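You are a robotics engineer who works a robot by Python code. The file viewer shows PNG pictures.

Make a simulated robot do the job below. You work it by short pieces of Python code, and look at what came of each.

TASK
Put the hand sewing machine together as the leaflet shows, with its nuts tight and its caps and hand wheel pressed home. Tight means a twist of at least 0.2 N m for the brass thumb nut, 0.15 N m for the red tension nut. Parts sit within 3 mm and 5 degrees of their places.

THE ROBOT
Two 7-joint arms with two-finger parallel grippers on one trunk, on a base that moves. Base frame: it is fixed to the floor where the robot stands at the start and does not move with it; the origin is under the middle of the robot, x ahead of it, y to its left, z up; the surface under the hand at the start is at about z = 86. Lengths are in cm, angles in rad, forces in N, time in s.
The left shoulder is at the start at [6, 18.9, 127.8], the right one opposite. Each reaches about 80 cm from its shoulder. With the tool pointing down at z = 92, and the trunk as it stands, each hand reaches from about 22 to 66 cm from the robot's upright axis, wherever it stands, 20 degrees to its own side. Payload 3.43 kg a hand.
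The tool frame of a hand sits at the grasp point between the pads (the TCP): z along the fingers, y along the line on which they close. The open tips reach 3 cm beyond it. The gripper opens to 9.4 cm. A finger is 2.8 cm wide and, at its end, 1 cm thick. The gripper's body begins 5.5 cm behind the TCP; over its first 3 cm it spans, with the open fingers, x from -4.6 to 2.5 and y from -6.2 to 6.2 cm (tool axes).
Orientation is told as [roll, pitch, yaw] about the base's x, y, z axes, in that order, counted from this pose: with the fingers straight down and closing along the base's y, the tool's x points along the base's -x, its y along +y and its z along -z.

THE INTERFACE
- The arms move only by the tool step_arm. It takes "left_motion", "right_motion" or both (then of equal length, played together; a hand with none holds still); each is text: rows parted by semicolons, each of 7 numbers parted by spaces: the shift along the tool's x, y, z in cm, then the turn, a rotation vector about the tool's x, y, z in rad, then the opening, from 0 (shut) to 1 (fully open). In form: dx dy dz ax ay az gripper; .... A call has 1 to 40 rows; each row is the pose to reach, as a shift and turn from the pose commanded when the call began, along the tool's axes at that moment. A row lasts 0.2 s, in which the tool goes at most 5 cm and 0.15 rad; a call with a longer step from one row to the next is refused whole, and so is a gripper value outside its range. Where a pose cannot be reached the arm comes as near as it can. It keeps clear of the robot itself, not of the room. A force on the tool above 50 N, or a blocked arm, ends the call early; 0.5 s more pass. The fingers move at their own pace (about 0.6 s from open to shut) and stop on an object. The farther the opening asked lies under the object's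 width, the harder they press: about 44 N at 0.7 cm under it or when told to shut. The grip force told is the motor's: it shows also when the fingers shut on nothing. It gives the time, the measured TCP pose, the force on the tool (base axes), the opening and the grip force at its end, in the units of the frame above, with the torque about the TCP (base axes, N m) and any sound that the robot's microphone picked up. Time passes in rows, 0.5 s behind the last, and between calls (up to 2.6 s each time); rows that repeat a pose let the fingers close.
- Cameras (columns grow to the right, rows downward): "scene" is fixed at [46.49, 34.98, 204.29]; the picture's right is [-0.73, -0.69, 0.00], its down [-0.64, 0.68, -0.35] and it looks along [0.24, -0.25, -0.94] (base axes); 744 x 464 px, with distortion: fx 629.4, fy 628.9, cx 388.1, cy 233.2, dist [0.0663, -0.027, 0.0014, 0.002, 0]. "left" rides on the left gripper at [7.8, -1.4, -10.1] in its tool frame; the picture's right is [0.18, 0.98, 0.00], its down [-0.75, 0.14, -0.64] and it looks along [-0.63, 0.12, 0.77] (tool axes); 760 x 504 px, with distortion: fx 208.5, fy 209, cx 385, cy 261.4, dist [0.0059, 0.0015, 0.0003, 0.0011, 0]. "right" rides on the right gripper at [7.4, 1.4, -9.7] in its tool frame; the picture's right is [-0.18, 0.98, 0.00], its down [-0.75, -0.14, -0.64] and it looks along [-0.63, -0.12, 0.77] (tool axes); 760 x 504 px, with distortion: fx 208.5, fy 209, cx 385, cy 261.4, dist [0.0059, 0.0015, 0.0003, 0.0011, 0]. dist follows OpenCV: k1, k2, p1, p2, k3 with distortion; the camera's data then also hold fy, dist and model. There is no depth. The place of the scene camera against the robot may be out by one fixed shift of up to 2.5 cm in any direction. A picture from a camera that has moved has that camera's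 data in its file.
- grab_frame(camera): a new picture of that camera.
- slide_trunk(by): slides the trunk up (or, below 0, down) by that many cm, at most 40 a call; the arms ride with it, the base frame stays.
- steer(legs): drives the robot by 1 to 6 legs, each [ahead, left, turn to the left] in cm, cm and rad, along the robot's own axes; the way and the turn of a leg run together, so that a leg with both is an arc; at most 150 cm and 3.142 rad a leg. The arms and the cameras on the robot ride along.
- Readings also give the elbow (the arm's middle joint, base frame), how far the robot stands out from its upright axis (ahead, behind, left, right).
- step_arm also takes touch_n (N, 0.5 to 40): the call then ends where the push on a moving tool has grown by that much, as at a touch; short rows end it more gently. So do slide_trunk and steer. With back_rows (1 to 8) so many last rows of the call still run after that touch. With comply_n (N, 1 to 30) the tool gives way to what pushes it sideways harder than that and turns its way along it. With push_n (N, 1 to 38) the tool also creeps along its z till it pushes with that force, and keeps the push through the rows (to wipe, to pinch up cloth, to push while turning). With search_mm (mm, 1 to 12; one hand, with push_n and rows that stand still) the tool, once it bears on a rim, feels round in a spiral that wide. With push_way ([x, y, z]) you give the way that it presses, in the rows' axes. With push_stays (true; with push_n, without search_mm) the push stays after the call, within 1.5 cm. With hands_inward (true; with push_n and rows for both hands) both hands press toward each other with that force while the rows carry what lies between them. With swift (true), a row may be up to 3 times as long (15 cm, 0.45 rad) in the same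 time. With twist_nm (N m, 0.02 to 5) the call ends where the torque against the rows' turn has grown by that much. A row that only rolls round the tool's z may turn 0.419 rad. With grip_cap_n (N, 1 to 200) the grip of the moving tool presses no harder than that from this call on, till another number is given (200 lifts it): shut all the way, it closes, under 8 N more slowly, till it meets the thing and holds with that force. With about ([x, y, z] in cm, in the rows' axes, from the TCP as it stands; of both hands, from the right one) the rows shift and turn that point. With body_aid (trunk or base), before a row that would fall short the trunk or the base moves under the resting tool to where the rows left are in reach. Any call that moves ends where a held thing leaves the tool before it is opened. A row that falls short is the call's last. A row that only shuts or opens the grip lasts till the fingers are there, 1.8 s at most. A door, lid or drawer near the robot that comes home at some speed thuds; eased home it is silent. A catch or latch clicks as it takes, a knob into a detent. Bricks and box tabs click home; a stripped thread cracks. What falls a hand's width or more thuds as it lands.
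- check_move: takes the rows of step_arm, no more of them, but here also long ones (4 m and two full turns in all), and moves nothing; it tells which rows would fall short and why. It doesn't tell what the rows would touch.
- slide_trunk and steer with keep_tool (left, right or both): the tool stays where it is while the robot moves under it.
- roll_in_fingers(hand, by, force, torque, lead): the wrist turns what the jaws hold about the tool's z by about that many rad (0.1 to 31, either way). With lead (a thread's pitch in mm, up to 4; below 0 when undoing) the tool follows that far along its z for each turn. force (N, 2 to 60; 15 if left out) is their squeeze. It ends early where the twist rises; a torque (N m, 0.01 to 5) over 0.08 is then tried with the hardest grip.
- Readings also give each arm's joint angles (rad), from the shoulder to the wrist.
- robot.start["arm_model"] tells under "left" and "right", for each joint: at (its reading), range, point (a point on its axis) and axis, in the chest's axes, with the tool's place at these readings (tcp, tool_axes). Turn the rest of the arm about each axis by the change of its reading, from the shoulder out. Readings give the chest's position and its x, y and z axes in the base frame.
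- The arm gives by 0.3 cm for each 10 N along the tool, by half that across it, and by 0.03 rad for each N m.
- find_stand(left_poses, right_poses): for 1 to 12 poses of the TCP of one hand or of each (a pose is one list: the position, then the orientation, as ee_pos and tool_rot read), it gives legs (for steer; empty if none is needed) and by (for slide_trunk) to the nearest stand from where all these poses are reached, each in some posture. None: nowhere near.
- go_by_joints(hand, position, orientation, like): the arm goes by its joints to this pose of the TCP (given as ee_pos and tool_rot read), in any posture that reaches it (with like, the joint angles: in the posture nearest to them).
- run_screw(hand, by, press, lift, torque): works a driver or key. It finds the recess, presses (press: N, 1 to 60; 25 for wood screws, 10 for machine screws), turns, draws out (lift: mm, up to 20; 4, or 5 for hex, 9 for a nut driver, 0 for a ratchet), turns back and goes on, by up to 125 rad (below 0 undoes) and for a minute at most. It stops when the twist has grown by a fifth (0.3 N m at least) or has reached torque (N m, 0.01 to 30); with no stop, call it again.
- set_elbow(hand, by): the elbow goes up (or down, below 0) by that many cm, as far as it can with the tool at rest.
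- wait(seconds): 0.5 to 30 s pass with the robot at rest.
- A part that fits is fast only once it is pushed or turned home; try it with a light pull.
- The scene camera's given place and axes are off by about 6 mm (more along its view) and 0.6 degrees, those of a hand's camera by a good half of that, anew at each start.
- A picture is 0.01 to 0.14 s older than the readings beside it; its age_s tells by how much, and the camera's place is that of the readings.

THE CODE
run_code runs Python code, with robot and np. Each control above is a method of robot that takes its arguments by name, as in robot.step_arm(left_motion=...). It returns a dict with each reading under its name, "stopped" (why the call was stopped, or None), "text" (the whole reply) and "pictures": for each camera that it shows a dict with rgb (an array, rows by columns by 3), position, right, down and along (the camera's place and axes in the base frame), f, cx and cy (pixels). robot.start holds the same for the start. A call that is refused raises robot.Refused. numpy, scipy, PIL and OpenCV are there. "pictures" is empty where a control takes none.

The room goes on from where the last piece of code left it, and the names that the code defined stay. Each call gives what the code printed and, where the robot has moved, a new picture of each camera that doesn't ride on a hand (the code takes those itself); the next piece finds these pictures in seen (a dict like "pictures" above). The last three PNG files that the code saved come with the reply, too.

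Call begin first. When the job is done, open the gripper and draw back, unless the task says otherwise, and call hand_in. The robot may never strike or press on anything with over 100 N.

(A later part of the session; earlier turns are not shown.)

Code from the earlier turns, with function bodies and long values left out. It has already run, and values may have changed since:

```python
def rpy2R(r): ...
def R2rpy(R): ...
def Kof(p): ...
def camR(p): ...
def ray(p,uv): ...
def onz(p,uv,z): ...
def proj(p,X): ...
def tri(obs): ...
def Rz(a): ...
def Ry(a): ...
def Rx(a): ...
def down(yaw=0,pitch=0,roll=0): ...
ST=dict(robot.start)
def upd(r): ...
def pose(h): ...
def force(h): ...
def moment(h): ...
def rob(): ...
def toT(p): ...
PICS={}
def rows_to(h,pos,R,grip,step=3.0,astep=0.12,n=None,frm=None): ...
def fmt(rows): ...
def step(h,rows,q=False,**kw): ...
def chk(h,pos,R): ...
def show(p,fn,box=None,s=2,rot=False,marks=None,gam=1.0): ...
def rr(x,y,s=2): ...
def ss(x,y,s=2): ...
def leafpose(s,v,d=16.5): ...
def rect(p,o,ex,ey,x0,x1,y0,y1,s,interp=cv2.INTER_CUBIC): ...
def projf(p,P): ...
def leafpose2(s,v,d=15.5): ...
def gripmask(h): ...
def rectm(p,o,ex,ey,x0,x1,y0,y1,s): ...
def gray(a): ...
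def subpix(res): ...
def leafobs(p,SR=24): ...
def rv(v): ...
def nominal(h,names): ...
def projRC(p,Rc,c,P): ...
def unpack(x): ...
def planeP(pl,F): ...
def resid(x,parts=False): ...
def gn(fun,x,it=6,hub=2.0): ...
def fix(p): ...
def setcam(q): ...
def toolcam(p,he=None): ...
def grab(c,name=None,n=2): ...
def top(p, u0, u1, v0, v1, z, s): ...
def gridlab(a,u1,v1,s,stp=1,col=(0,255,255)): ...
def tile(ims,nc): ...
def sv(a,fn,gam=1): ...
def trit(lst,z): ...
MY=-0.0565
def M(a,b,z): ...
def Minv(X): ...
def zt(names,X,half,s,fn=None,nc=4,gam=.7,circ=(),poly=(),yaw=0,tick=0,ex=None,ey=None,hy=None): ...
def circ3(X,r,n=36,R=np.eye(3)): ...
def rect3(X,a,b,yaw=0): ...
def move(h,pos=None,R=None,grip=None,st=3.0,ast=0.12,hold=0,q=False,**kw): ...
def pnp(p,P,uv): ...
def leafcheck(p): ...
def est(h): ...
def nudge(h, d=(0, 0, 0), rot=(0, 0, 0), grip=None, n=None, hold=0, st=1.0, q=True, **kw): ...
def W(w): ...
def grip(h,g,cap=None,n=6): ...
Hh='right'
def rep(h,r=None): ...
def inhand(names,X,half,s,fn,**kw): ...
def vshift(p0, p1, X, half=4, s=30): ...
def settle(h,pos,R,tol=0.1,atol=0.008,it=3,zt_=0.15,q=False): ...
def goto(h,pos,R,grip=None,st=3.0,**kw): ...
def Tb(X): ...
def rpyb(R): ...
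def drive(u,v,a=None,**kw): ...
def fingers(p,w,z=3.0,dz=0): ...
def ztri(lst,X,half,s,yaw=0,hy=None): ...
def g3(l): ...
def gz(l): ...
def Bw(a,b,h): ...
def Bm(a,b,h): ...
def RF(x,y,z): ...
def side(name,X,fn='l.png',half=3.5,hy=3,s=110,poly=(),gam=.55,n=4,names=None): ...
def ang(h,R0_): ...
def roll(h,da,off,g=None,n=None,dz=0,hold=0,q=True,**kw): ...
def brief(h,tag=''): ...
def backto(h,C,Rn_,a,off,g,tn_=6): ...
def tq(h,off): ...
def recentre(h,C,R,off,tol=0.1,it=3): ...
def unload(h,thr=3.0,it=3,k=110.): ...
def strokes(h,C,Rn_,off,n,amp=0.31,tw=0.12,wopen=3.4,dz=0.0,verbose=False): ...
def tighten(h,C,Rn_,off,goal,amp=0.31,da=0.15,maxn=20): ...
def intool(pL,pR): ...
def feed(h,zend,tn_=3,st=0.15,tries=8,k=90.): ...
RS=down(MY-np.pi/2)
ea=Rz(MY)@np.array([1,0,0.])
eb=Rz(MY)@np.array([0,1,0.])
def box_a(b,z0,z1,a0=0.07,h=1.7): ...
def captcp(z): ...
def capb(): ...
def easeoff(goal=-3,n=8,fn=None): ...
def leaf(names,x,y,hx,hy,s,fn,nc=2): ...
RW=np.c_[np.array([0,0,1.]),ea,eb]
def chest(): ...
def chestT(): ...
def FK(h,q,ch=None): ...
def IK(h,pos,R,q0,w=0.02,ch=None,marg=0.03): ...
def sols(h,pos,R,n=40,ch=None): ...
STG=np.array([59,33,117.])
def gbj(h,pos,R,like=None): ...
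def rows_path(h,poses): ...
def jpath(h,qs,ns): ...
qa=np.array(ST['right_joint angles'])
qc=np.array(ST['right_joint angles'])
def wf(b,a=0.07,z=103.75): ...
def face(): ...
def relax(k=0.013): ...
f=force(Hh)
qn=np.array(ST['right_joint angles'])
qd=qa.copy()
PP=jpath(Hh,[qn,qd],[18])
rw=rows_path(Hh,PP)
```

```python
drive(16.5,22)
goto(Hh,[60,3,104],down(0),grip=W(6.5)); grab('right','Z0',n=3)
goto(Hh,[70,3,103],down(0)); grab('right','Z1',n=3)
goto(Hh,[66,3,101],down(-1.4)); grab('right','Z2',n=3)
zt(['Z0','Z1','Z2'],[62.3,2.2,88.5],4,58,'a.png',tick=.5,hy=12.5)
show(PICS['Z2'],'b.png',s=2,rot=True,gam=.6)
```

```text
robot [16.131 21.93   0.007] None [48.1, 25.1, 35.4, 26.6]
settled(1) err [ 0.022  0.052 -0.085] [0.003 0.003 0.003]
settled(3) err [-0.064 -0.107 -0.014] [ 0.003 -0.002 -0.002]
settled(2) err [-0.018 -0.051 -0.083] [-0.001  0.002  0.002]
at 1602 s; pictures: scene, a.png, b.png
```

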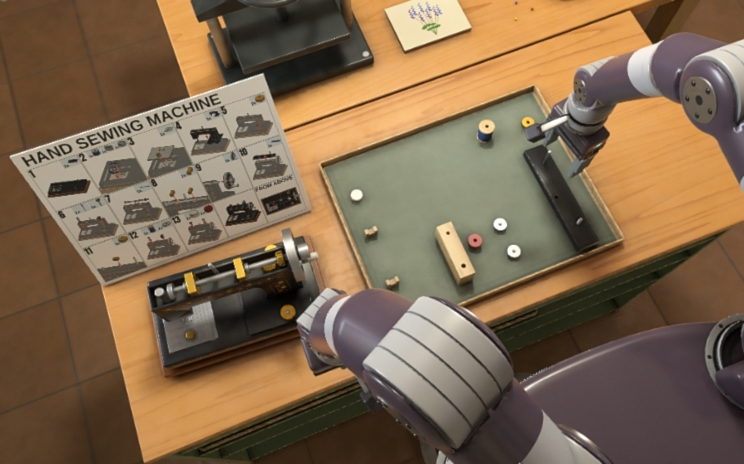

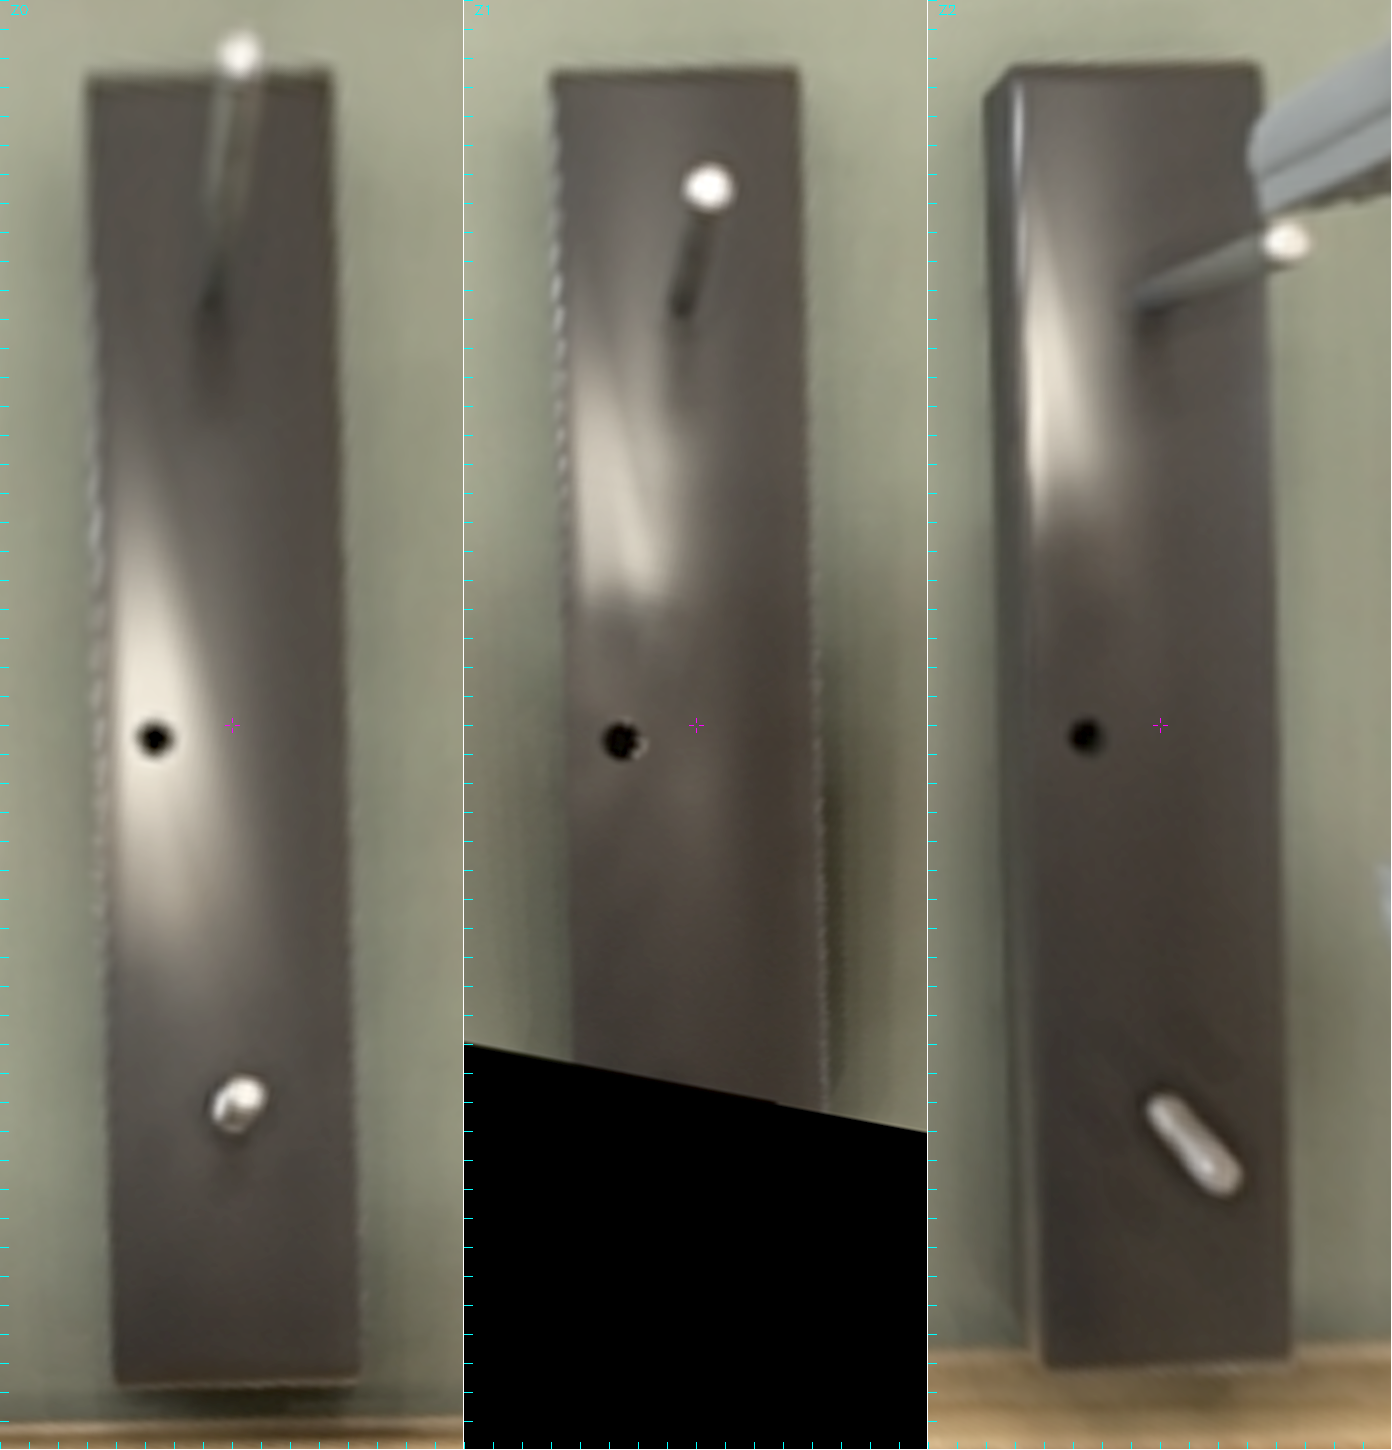

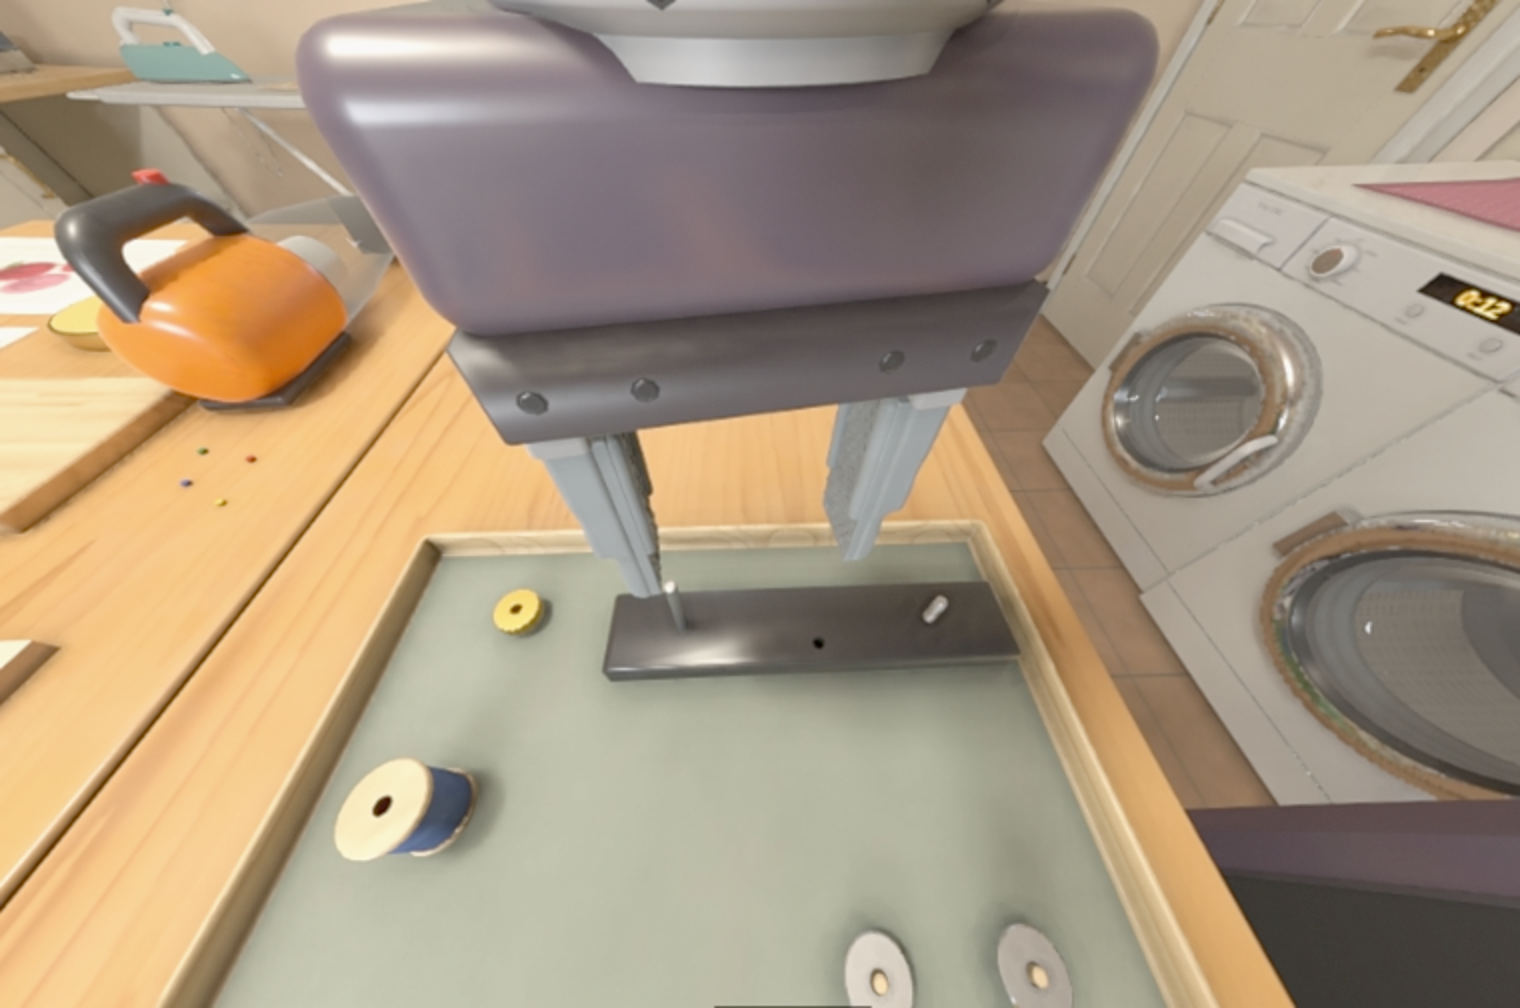

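```python
Rg=down(0.021)
move(Hh,[63,2.4,101],down(-0.5),q=True)
goto(Hh,[62.4,2.335,93.0],Rg,grip=W(5.8),tol=0.08)
feed(Hh,89.7,st=0.3)
settle(Hh,[62.4,2.335,89.7],Rg,tol=0.08,atol=0.005)
grab('right','Z3',n=2)
grip(Hh,0,cap=10,n=7); grip(Hh,0,cap=200,n=3)
pg,Rgg=est(Hh); print(pg,R2rpy(Rgg))
grab('right','Z4',n=3)
nudge(Hh,[0,0,8],st=0.8,hold=3); rep(Hh)
grab('right','Z5',n=3)
inhand(['Z3','Z4','Z5'],[0.34,0,1.2],4,58,'a.png',tick=.5,hy=12.5,poly=[circ3([0.34,1.19,1.2],.35),[[11.36,2.12,1.2],[11.36,-2.12,1.2],[-11.24,-2.12,1.2],[-11.24,2.12,1.2]]],gam=.55)
```

```text
settled(2) err [ 0.022 -0.063 -0.06 ] [-0.001 -0.001 -0.005]
z [62.47  2.14 89.73] F [-0.3  0.5 -0.3] M [-0.03  0.05 -0.04] 
settled(3) err [0.005 0.014 0.024] [-0.001  0.001  0.005]
right t=1614.3 p=[62.42  2.38 89.84] rpy=[-0.002 -0.002  0.019] F=[-1.5 -1.   1.6] M=[-0.01  0.02  0.03] w=4.38 g=9.1
right t=1615.0 p=[62.42  2.41 89.84] rpy=[-0.002 -0.002  0.019] F=[ 0.2 -0.4  0.9] M=[ 0.03 -0.2  -0.03] w=4.37 g=43.7
[62.408  2.39  89.767] [-0.002 -0.002  0.019]
right t=1617.7 p=[62.46  2.61 97.82] rpy=[-0.002 -0.002  0.019] F=[-0.3  0.5 -2.1] M=[-0.03  0.01  0.01] w=4.37 g=43.8
at 1618 s; pictures: scene, a.png
```

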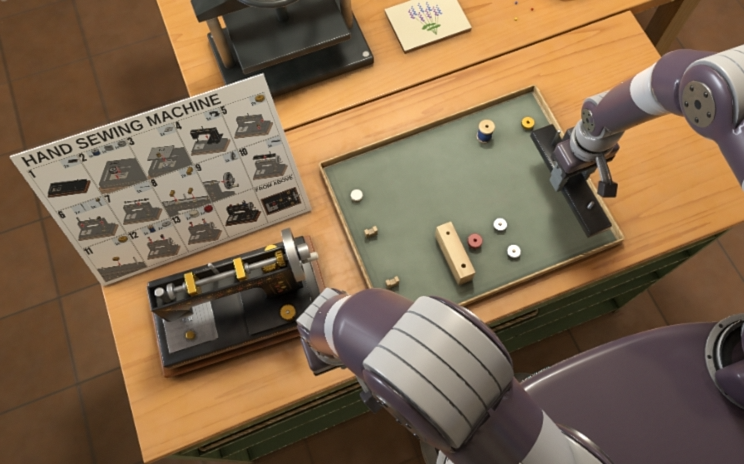

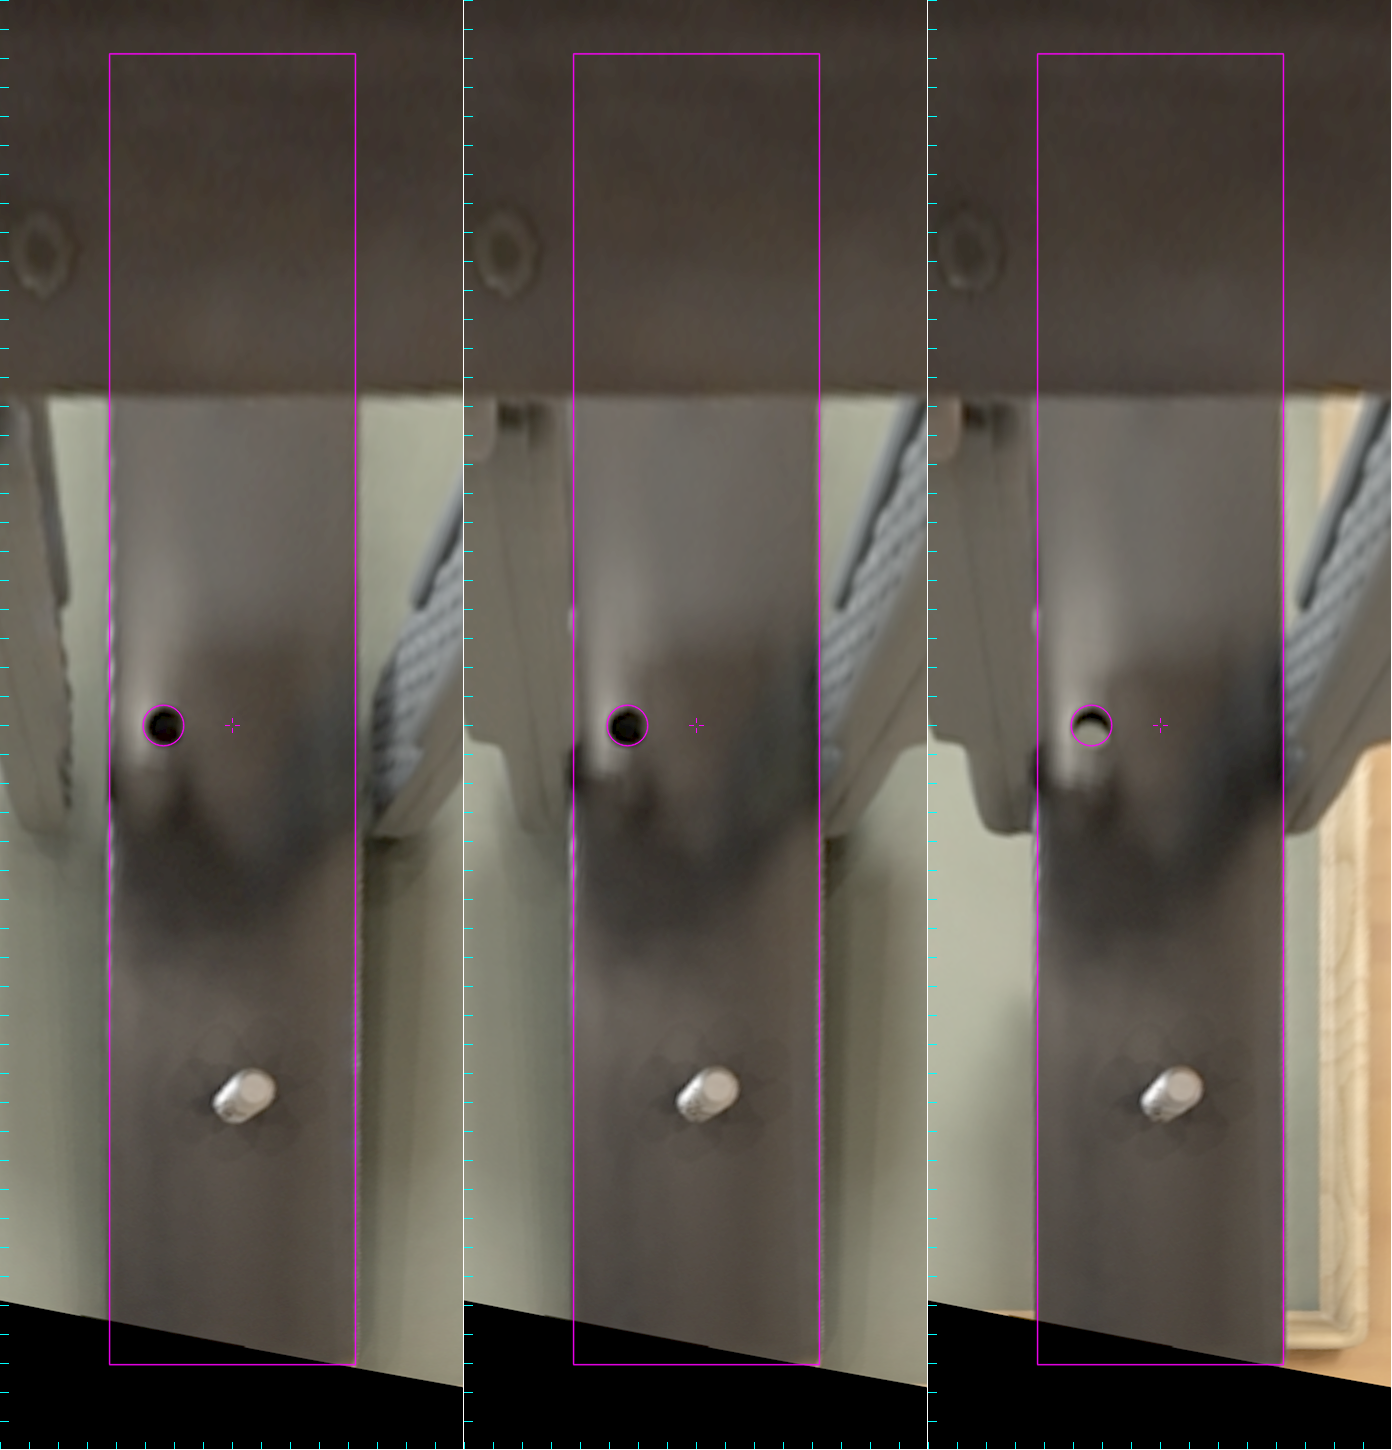

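```python
move(Hh,[60,3,109],down(0.0),q=True)
upd(robot.slide_trunk(by=11)); print(ST['chest position'],pose(Hh)[0],pose('left')[0])
drive(16.5,66)
move(Hh,[62,56,119],down(-0.9),q=True,ast=0.08)
HT=np.array([0.36,1.19,1.27])
def covtcp(z,d=(0,0)): return np.array([*(M(1.26+d[0],8.55+d[1],0)-RS@HT)[:2],z])
def hole():
    p,R=est(Hh); return Minv(p+R@HT)
move(Hh,covtcp(118),RS,q=True,ast=0.08)
goto(Hh,covtcp(113),RS,atol=0.004); print(hole())
grab('right','Z6',n=3)
move('left',[48,84,116],down(-0.2),q=True); move('left',[50,84,104],down(0.3),q=True)
grab('left','Z6l',n=3)
show(PICS['Z6'],'a.png',s=2,rot=True,gam=.6); show(PICS['Z6l'],'b.png',s=2,rot=True,gam=.6)
```

```text
[24.07, 12.84, 140.34] [ 60.078   3.004 119.79 ] [ 43.813  52.326 121.7  ]
robot [16.36  65.867  0.004] None [48.4, 25.5, 35.2, 26.3]
settled(1) err [ 0.043  0.022 -0.043] [-0.002 -0.001 -0.003]
[  1.304   8.569 111.688]
at 1635 s; pictures: scene, a.png, b.png
```

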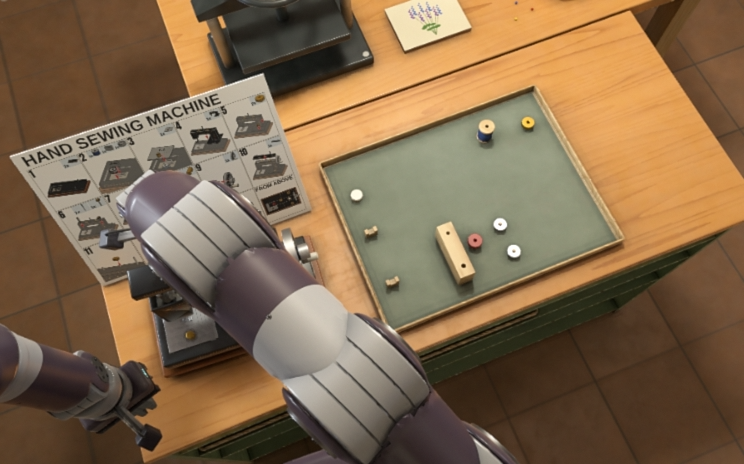

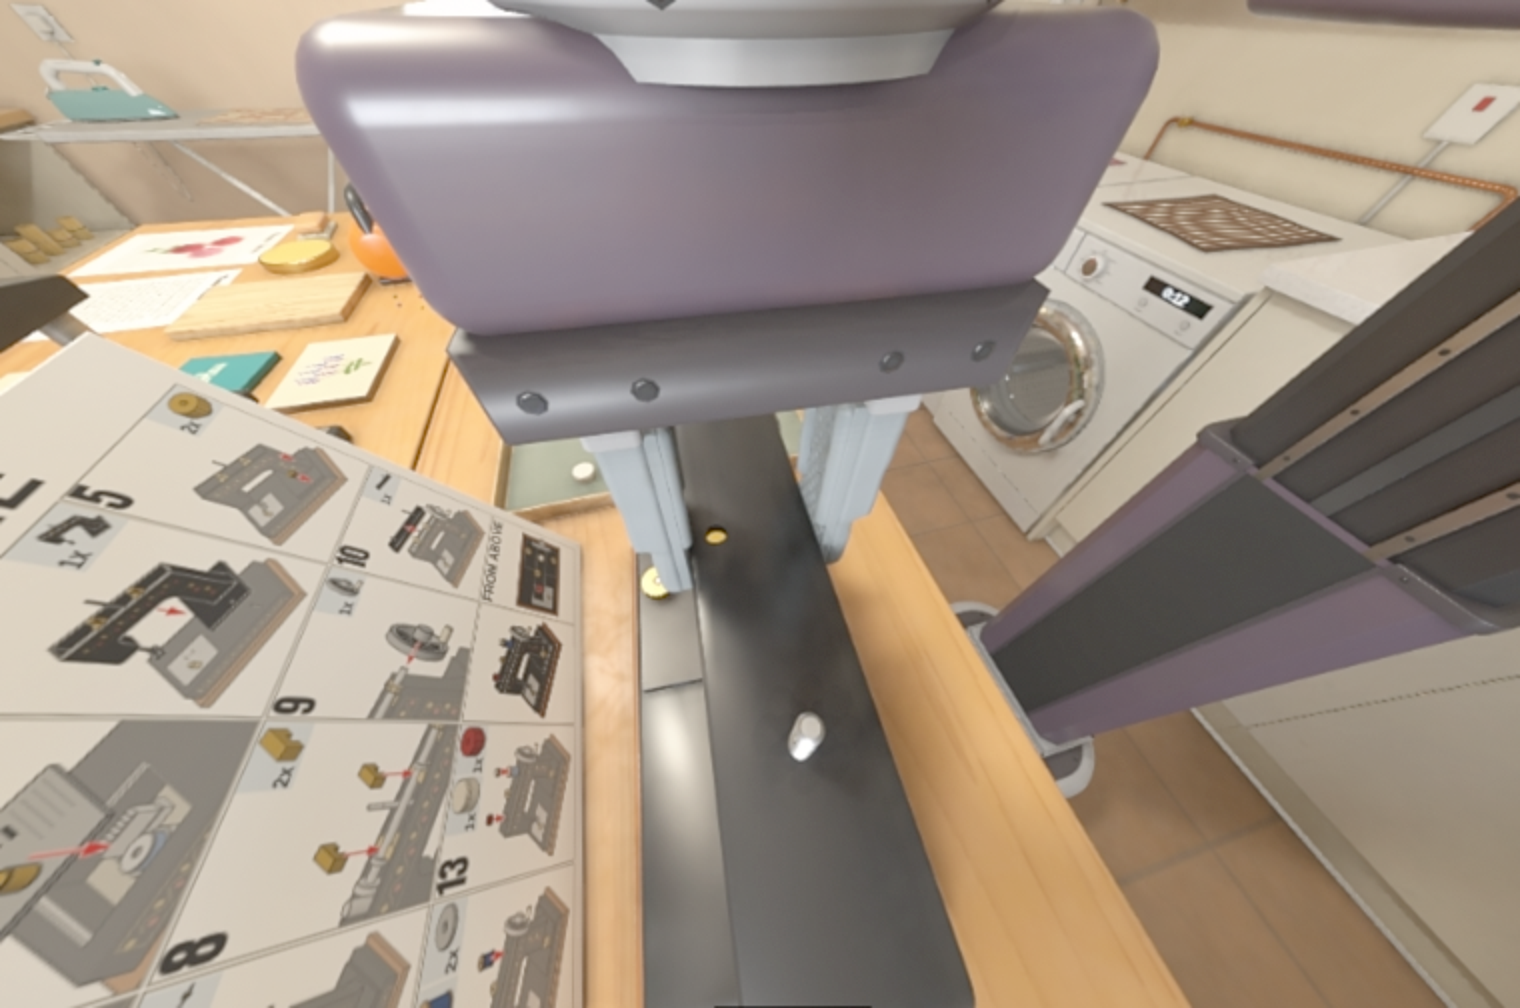

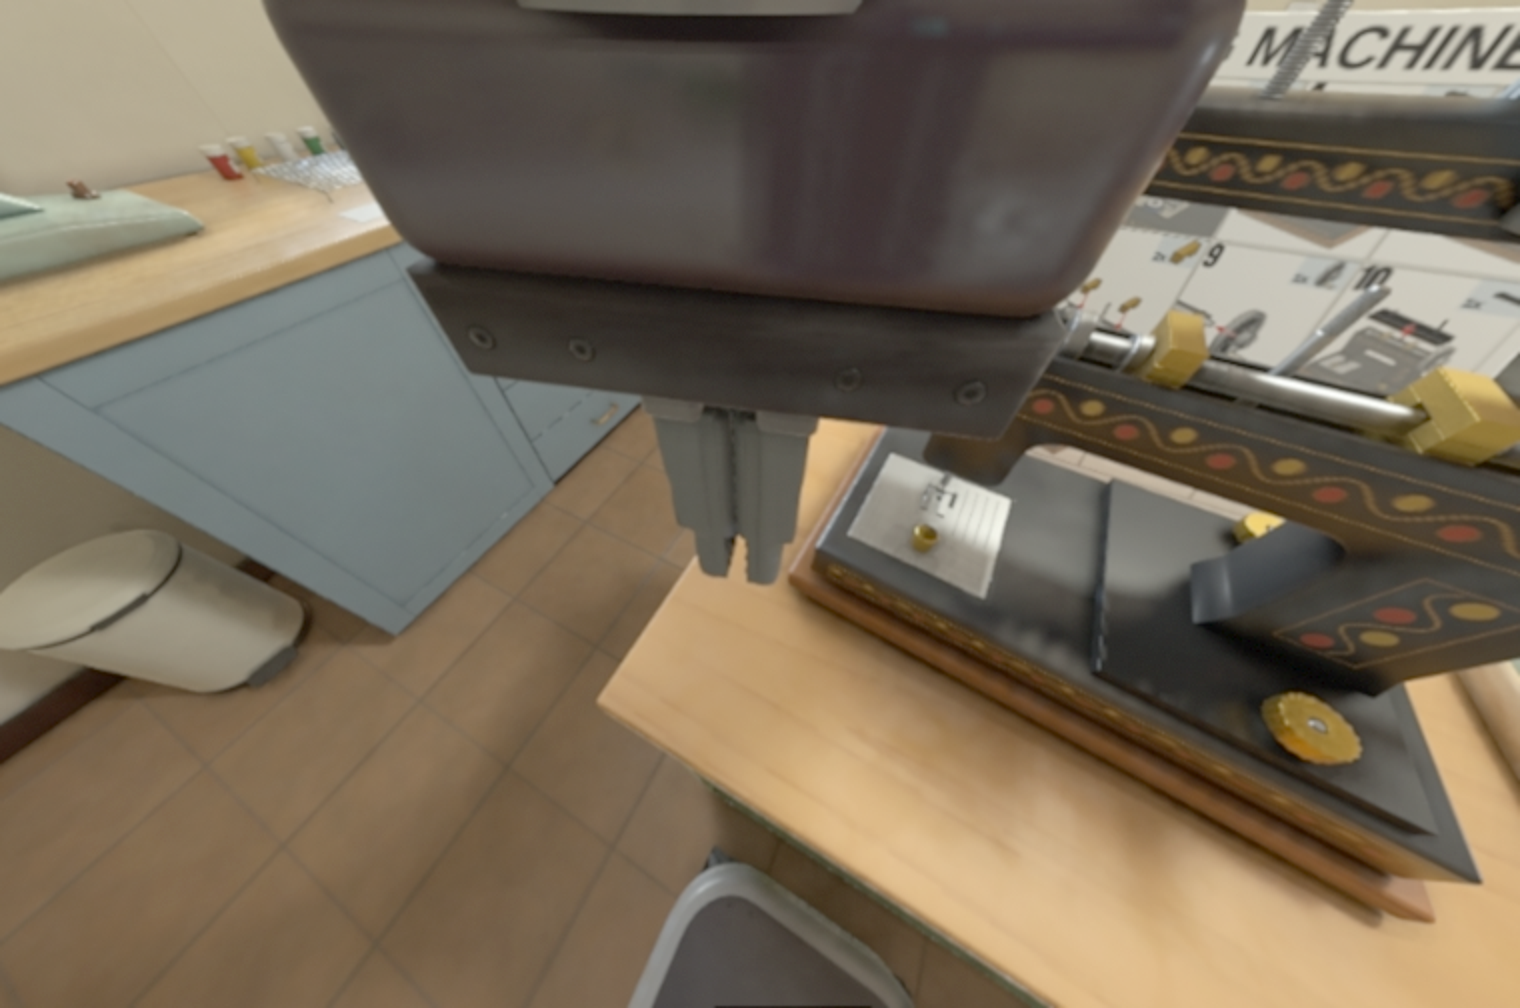

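```python
feed(Hh,109.35,tn_=2.5,st=0.2)
settle(Hh,covtcp(109.3),RS,tol=0.06,atol=0.004); print(hole())
grab('right','Z7',n=4); grab('left','Z7l',n=3)
zt(['Z7'],M(1.26,8.55,107.37),1.5,250,'a.png',yaw=MY-np.pi/2,tick=.5,gam=.55,circ=[.3])
side('Z7l',M(0.07,10,105),'l.png',names=['Z7l'],half=12,hy=6,s=60,poly=[circ3(M(1.26,8.55,107.37),.3)])
```

```text
z [ 64.55  67.29 109.48] F [-0.1 -0.9 -2.3] M [ 0.02 -0.01 -0.02] 
z [ 64.56  67.38 109.27] F [-0.6 -0.1 -2. ] M [-0.   -0.02  0.02] 
settled(3) err [ 0.017 -0.016 -0.034] [-0.002  0.001  0.005]
[  1.275   8.538 107.994]
at 1641 s; pictures: scene, a.png, l.png
```

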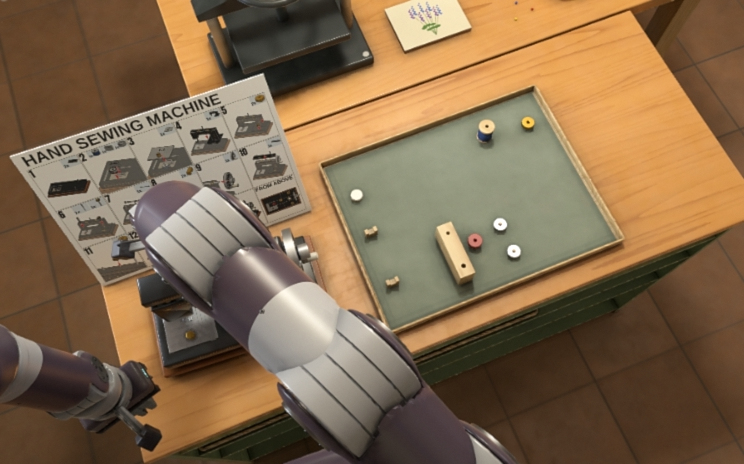

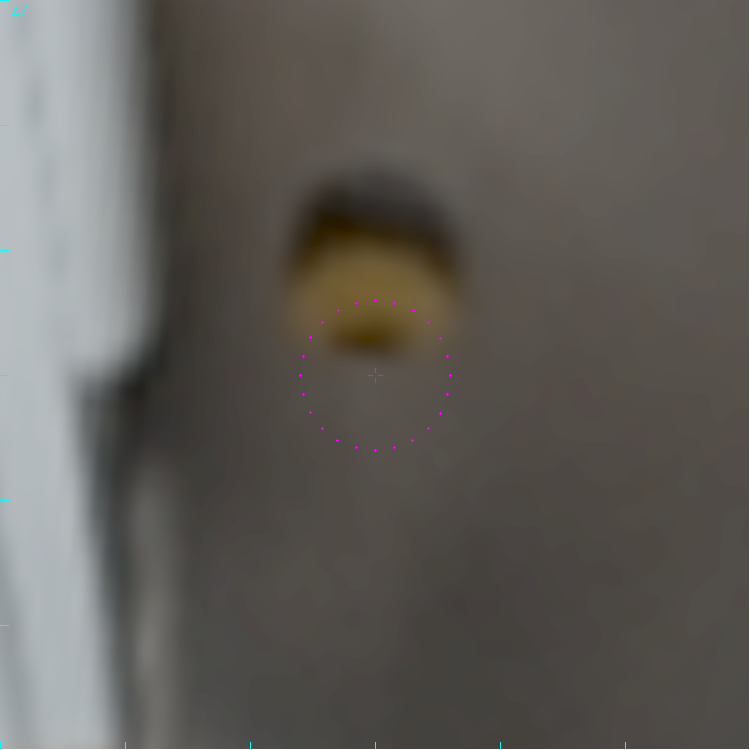

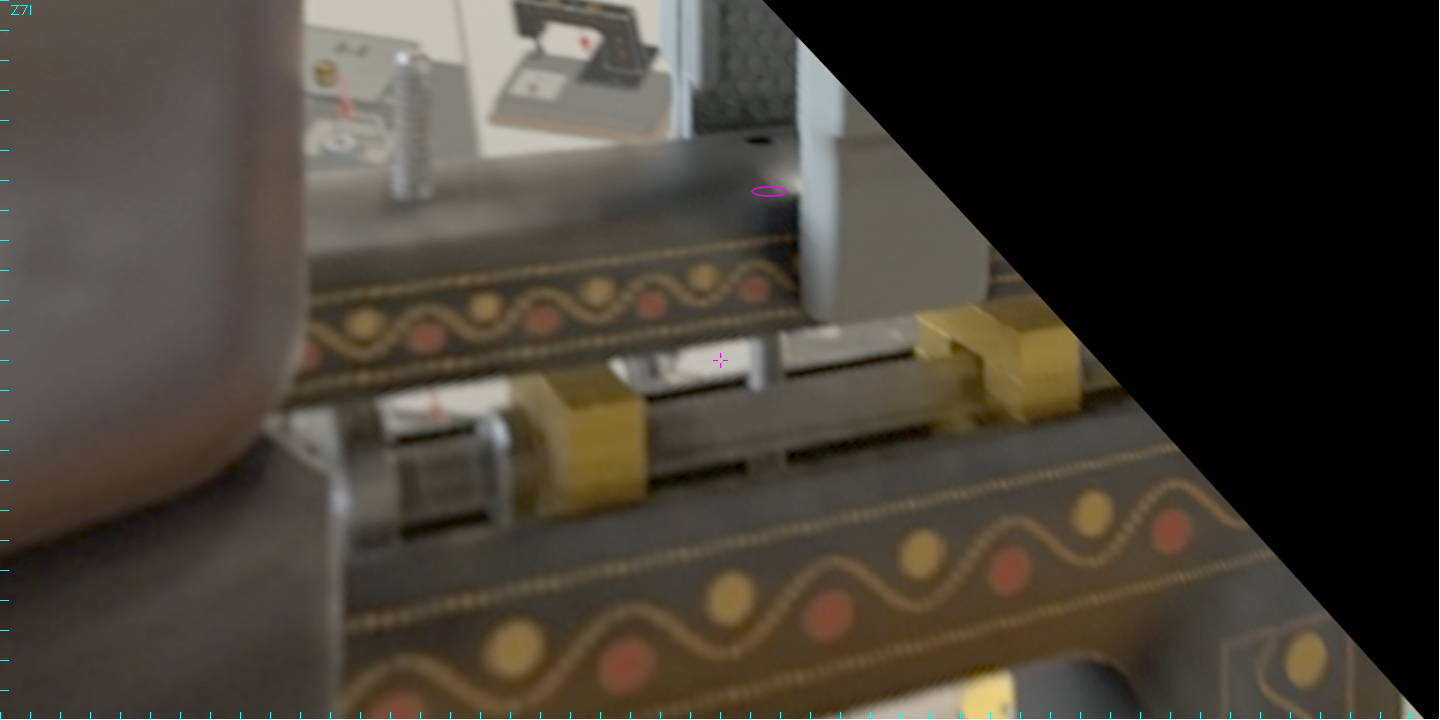

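```python
ok=feed(Hh,107.1,tn_=2.5,st=0.1); print(hole())
grab('right','Z8',n=4); grab('left','Z8l',n=3)
zt(['Z8'],M(1.26,8.55,107.37),2,200,'a.png',yaw=MY-np.pi/2,tick=.5,gam=.55,circ=[.3])
side('Z8l',M(0.07,10,105),'l.png',names=['Z8l'],half=12,hy=6,s=60,poly=[circ3(M(1.26,8.55,107.37),.3)])
```

```text
right t=1642.3 p=[ 64.48  67.33 108.9 ] rpy=[-0.002 -0.002 -1.632] F=[ 0.4 -1.7 -1.7] M=[-0.04  0.   -0.04] w=4.37 g=43.3 | stopped in row 5 (right hand): the force on the tool changed by as much as was asked; the commanded pose now lies on the row's line, as far along as the tool got
z [ 64.43  67.33 108.85] F [ 0.4 -1.7 -1.7] M [-0.04  0.   -0.04] stop
[  1.242   8.476 107.578]
at 1642 s; pictures: scene, a.png, l.png
```

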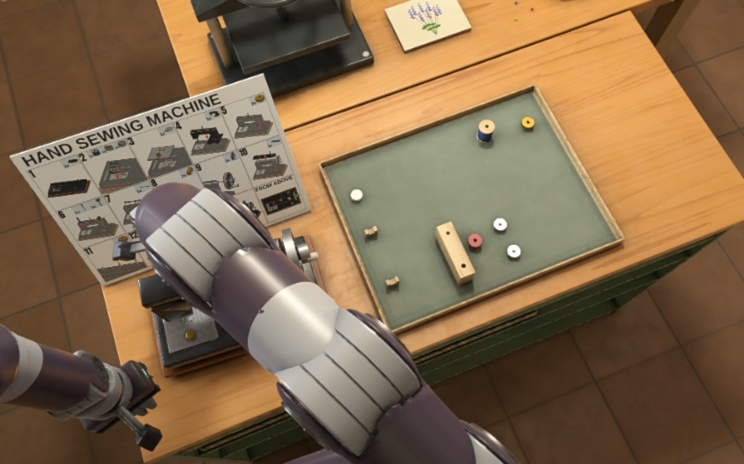

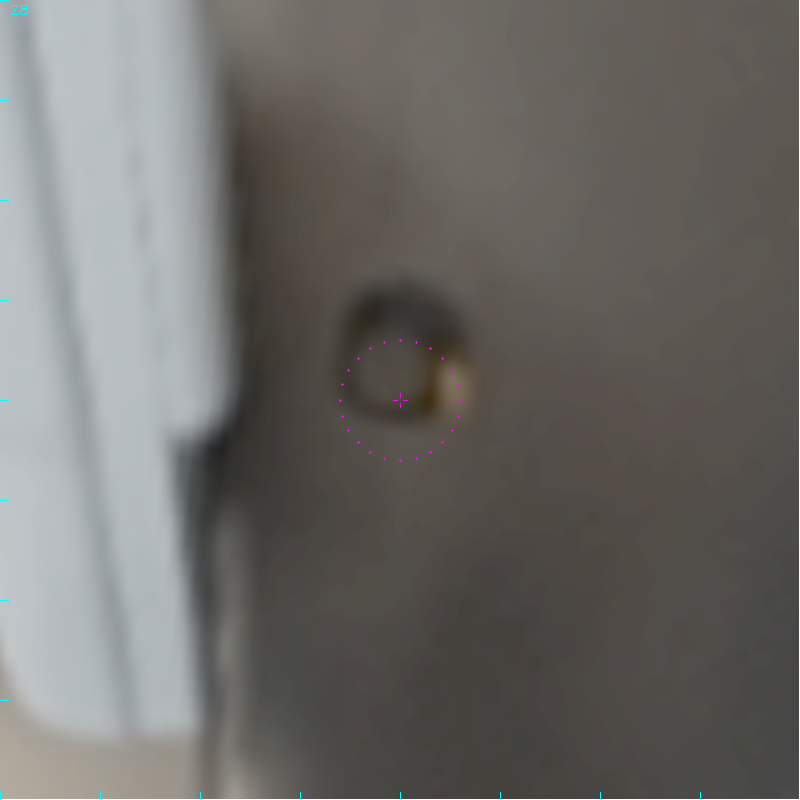

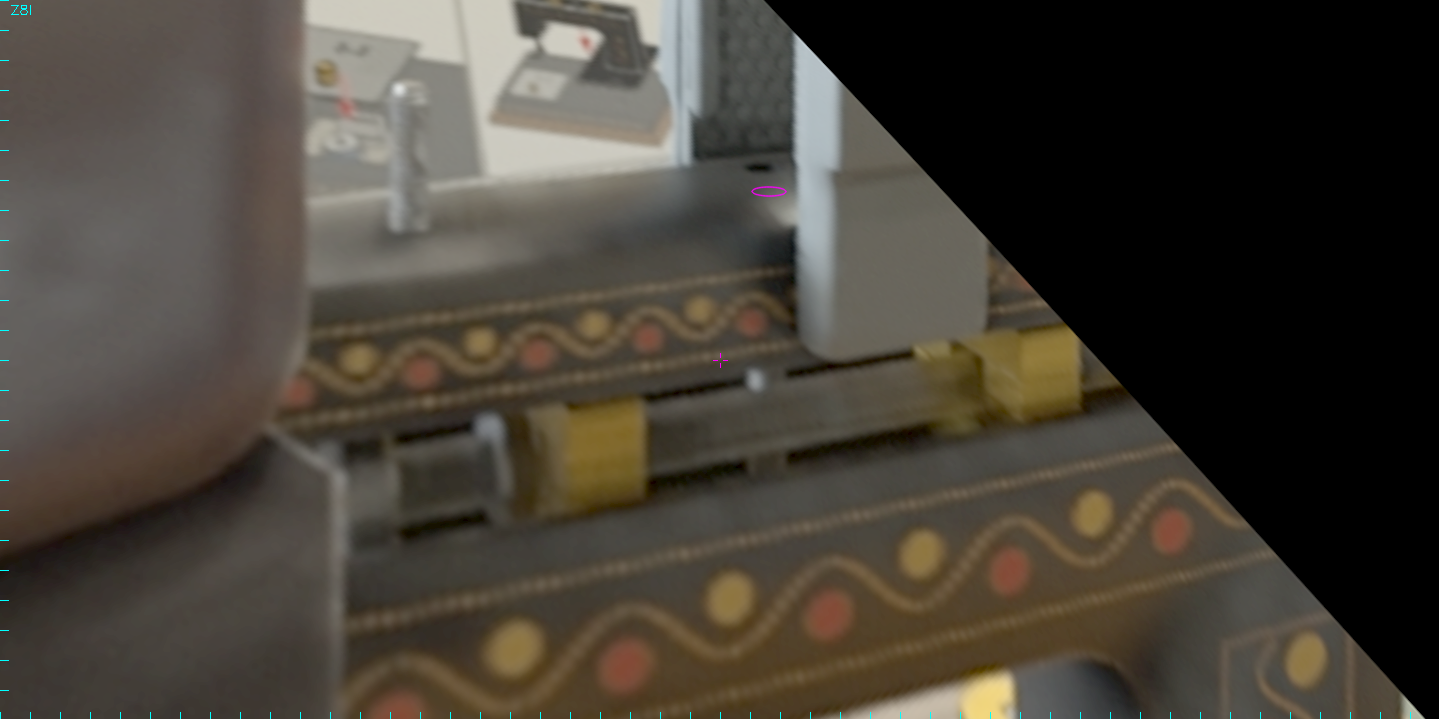

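```python
nudge(Hh,0.05*ea-0.06*eb,hold=1); print(hole(),force(Hh))
for i in range(4):
    ok=feed(Hh,107.1,tn_=3,st=0.1,tries=2); print(hole())
    f=force(Hh)
    if ok or est(Hh)[0][2]<107.45 or f[2]>2: break
    nudge(Hh,np.array([f[0],f[1],0])*0.02,hold=1)
grab('right','Z9',n=4); grab('left','Z9l',n=3)
zt(['Z9'],M(1.26,8.55,107.37),2,200,'a.png',yaw=MY-np.pi/2,tick=.5,gam=.55,circ=[.3])
side('Z9l',M(0.07,10,105),'l.png',names=['Z9l'],half=12,hy=6,s=60,poly=[circ3(M(1.26,8.55,107.37),.3)])
```

```text
[  1.219   8.54  107.566] [-0.675 -0.211 -1.3  ]
z [ 64.35  67.39 107.21] F [ 0.5  0.3 -2.3] M [ 0.01 -0.03 -0.01] 
[  1.159   8.533 105.942]
at 1647 s; pictures: scene, a.png, l.png
```

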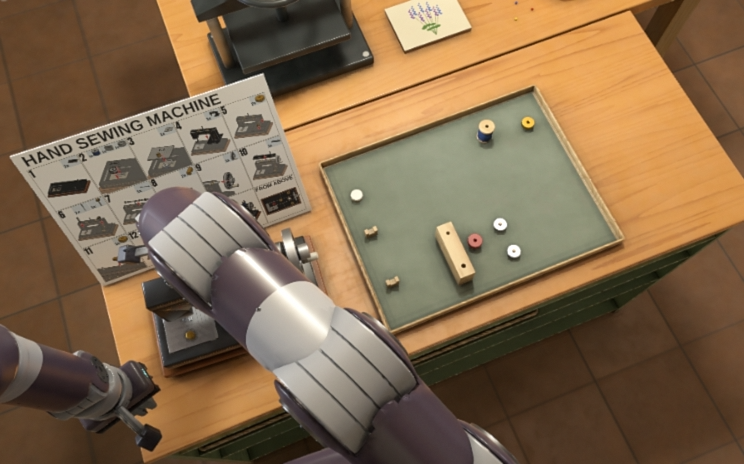

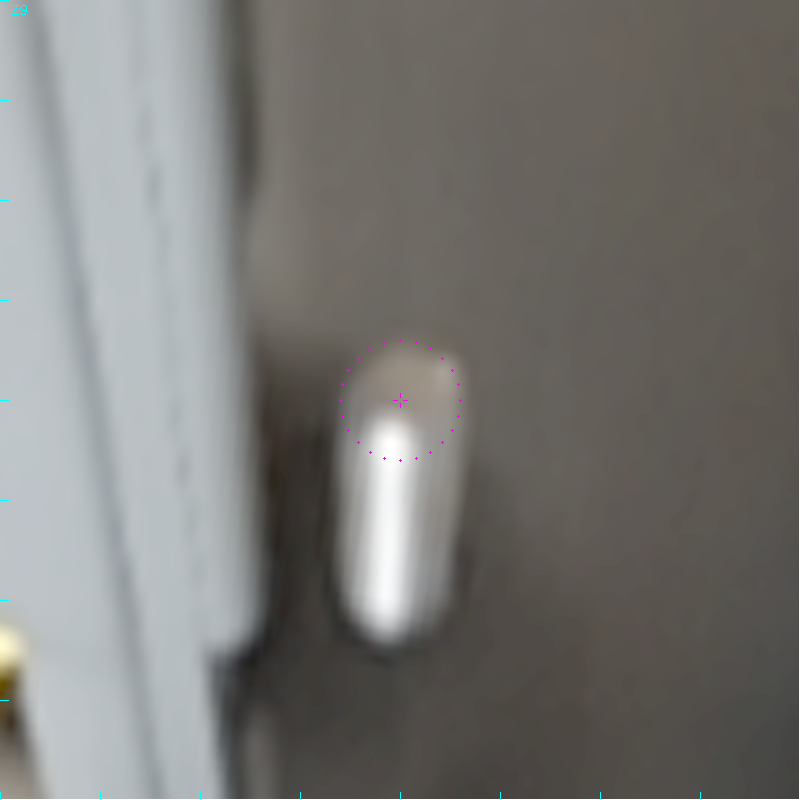

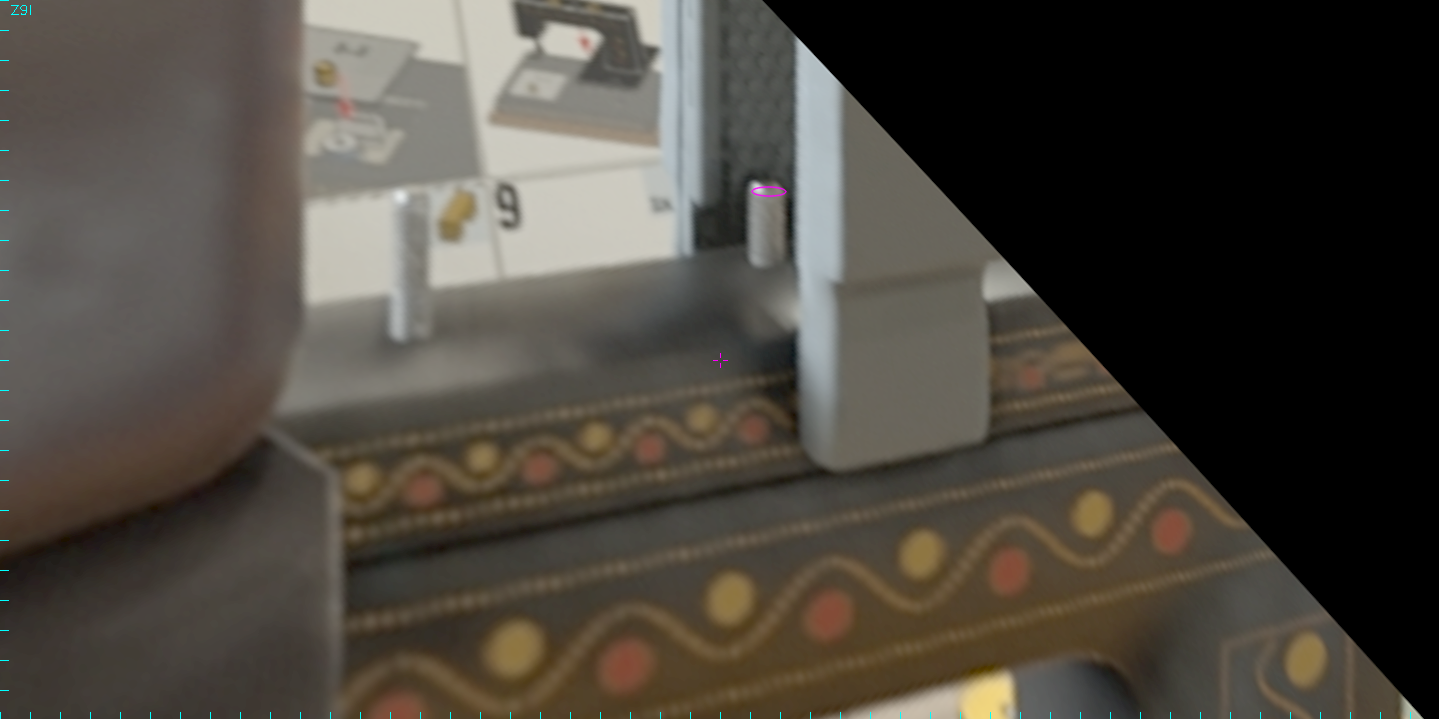

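```python
r=step(Hh,[[0,0,0,0,0,0,0]]*8,push_n=6); print(hole())
f=force(Hh); nudge(Hh,[f[0]*0.012,f[1]*0.012,0.12],hold=1); print(hole(),force(Hh),moment(Hh))
grip(Hh,W(5.6),n=4)
nudge(Hh,[0,0,9],st=1.5,hold=2); rep(Hh)
grab('right','Z10',n=4); grab('left','Z10l',n=3)
goto(Hh,M(0,2,119),RS); grab('right','Z11',n=4)
cov=[M(0.07+sa*2.15,bb,105.9) for sa,bb in((1,19.57),(-1,19.57),(-1,-3.03),(1,-3.03))]
zt(['Z10','Z11'],M(0.07,8.3,105.9),13,58,'a.png',nc=1,hy=4.5,yaw=MY,tick=.5,gam=.55,poly=[cov])
side('Z10l',M(0.07,10,105),'l.png',names=['Z10l'],half=12,hy=6,s=60,poly=[circ3(M(1.26,8.55,107.37),.3)])
```

```text
right t=1648.5 p=[ 64.46  67.45 107.19] rpy=[-0.002 -0.004 -1.632] F=[-0.8 -2.1  6. ] M=[-0.22 -0.1  -0.04] w=4.37 g=43.2
[  1.213   8.558 105.813]
[  1.266   8.433 105.86 ] [-0.199  1.346 -0.7  ] [0.005 0.013 0.04 ]
right t=1650.4 p=[ 64.55  67.3  107.17] rpy=[-0.002 -0.004 -1.63 ] F=[-0.3  0.1 -0.5] M=[-0.02  0.    0.  ] w=5.59 g=0.0
right t=1652.1 p=[ 64.35  67.52 116.14] rpy=[-0.002 -0.004 -1.63 ] F=[ 0.6 -0.1  0.3] M=[ 0.02 -0.01 -0.01] w=5.59 g=0.0
settled(3) err [ 0.124 -0.071 -0.041] [-0.004 -0.007 -0.002]
at 1655 s; pictures: scene, a.png, l.png
```

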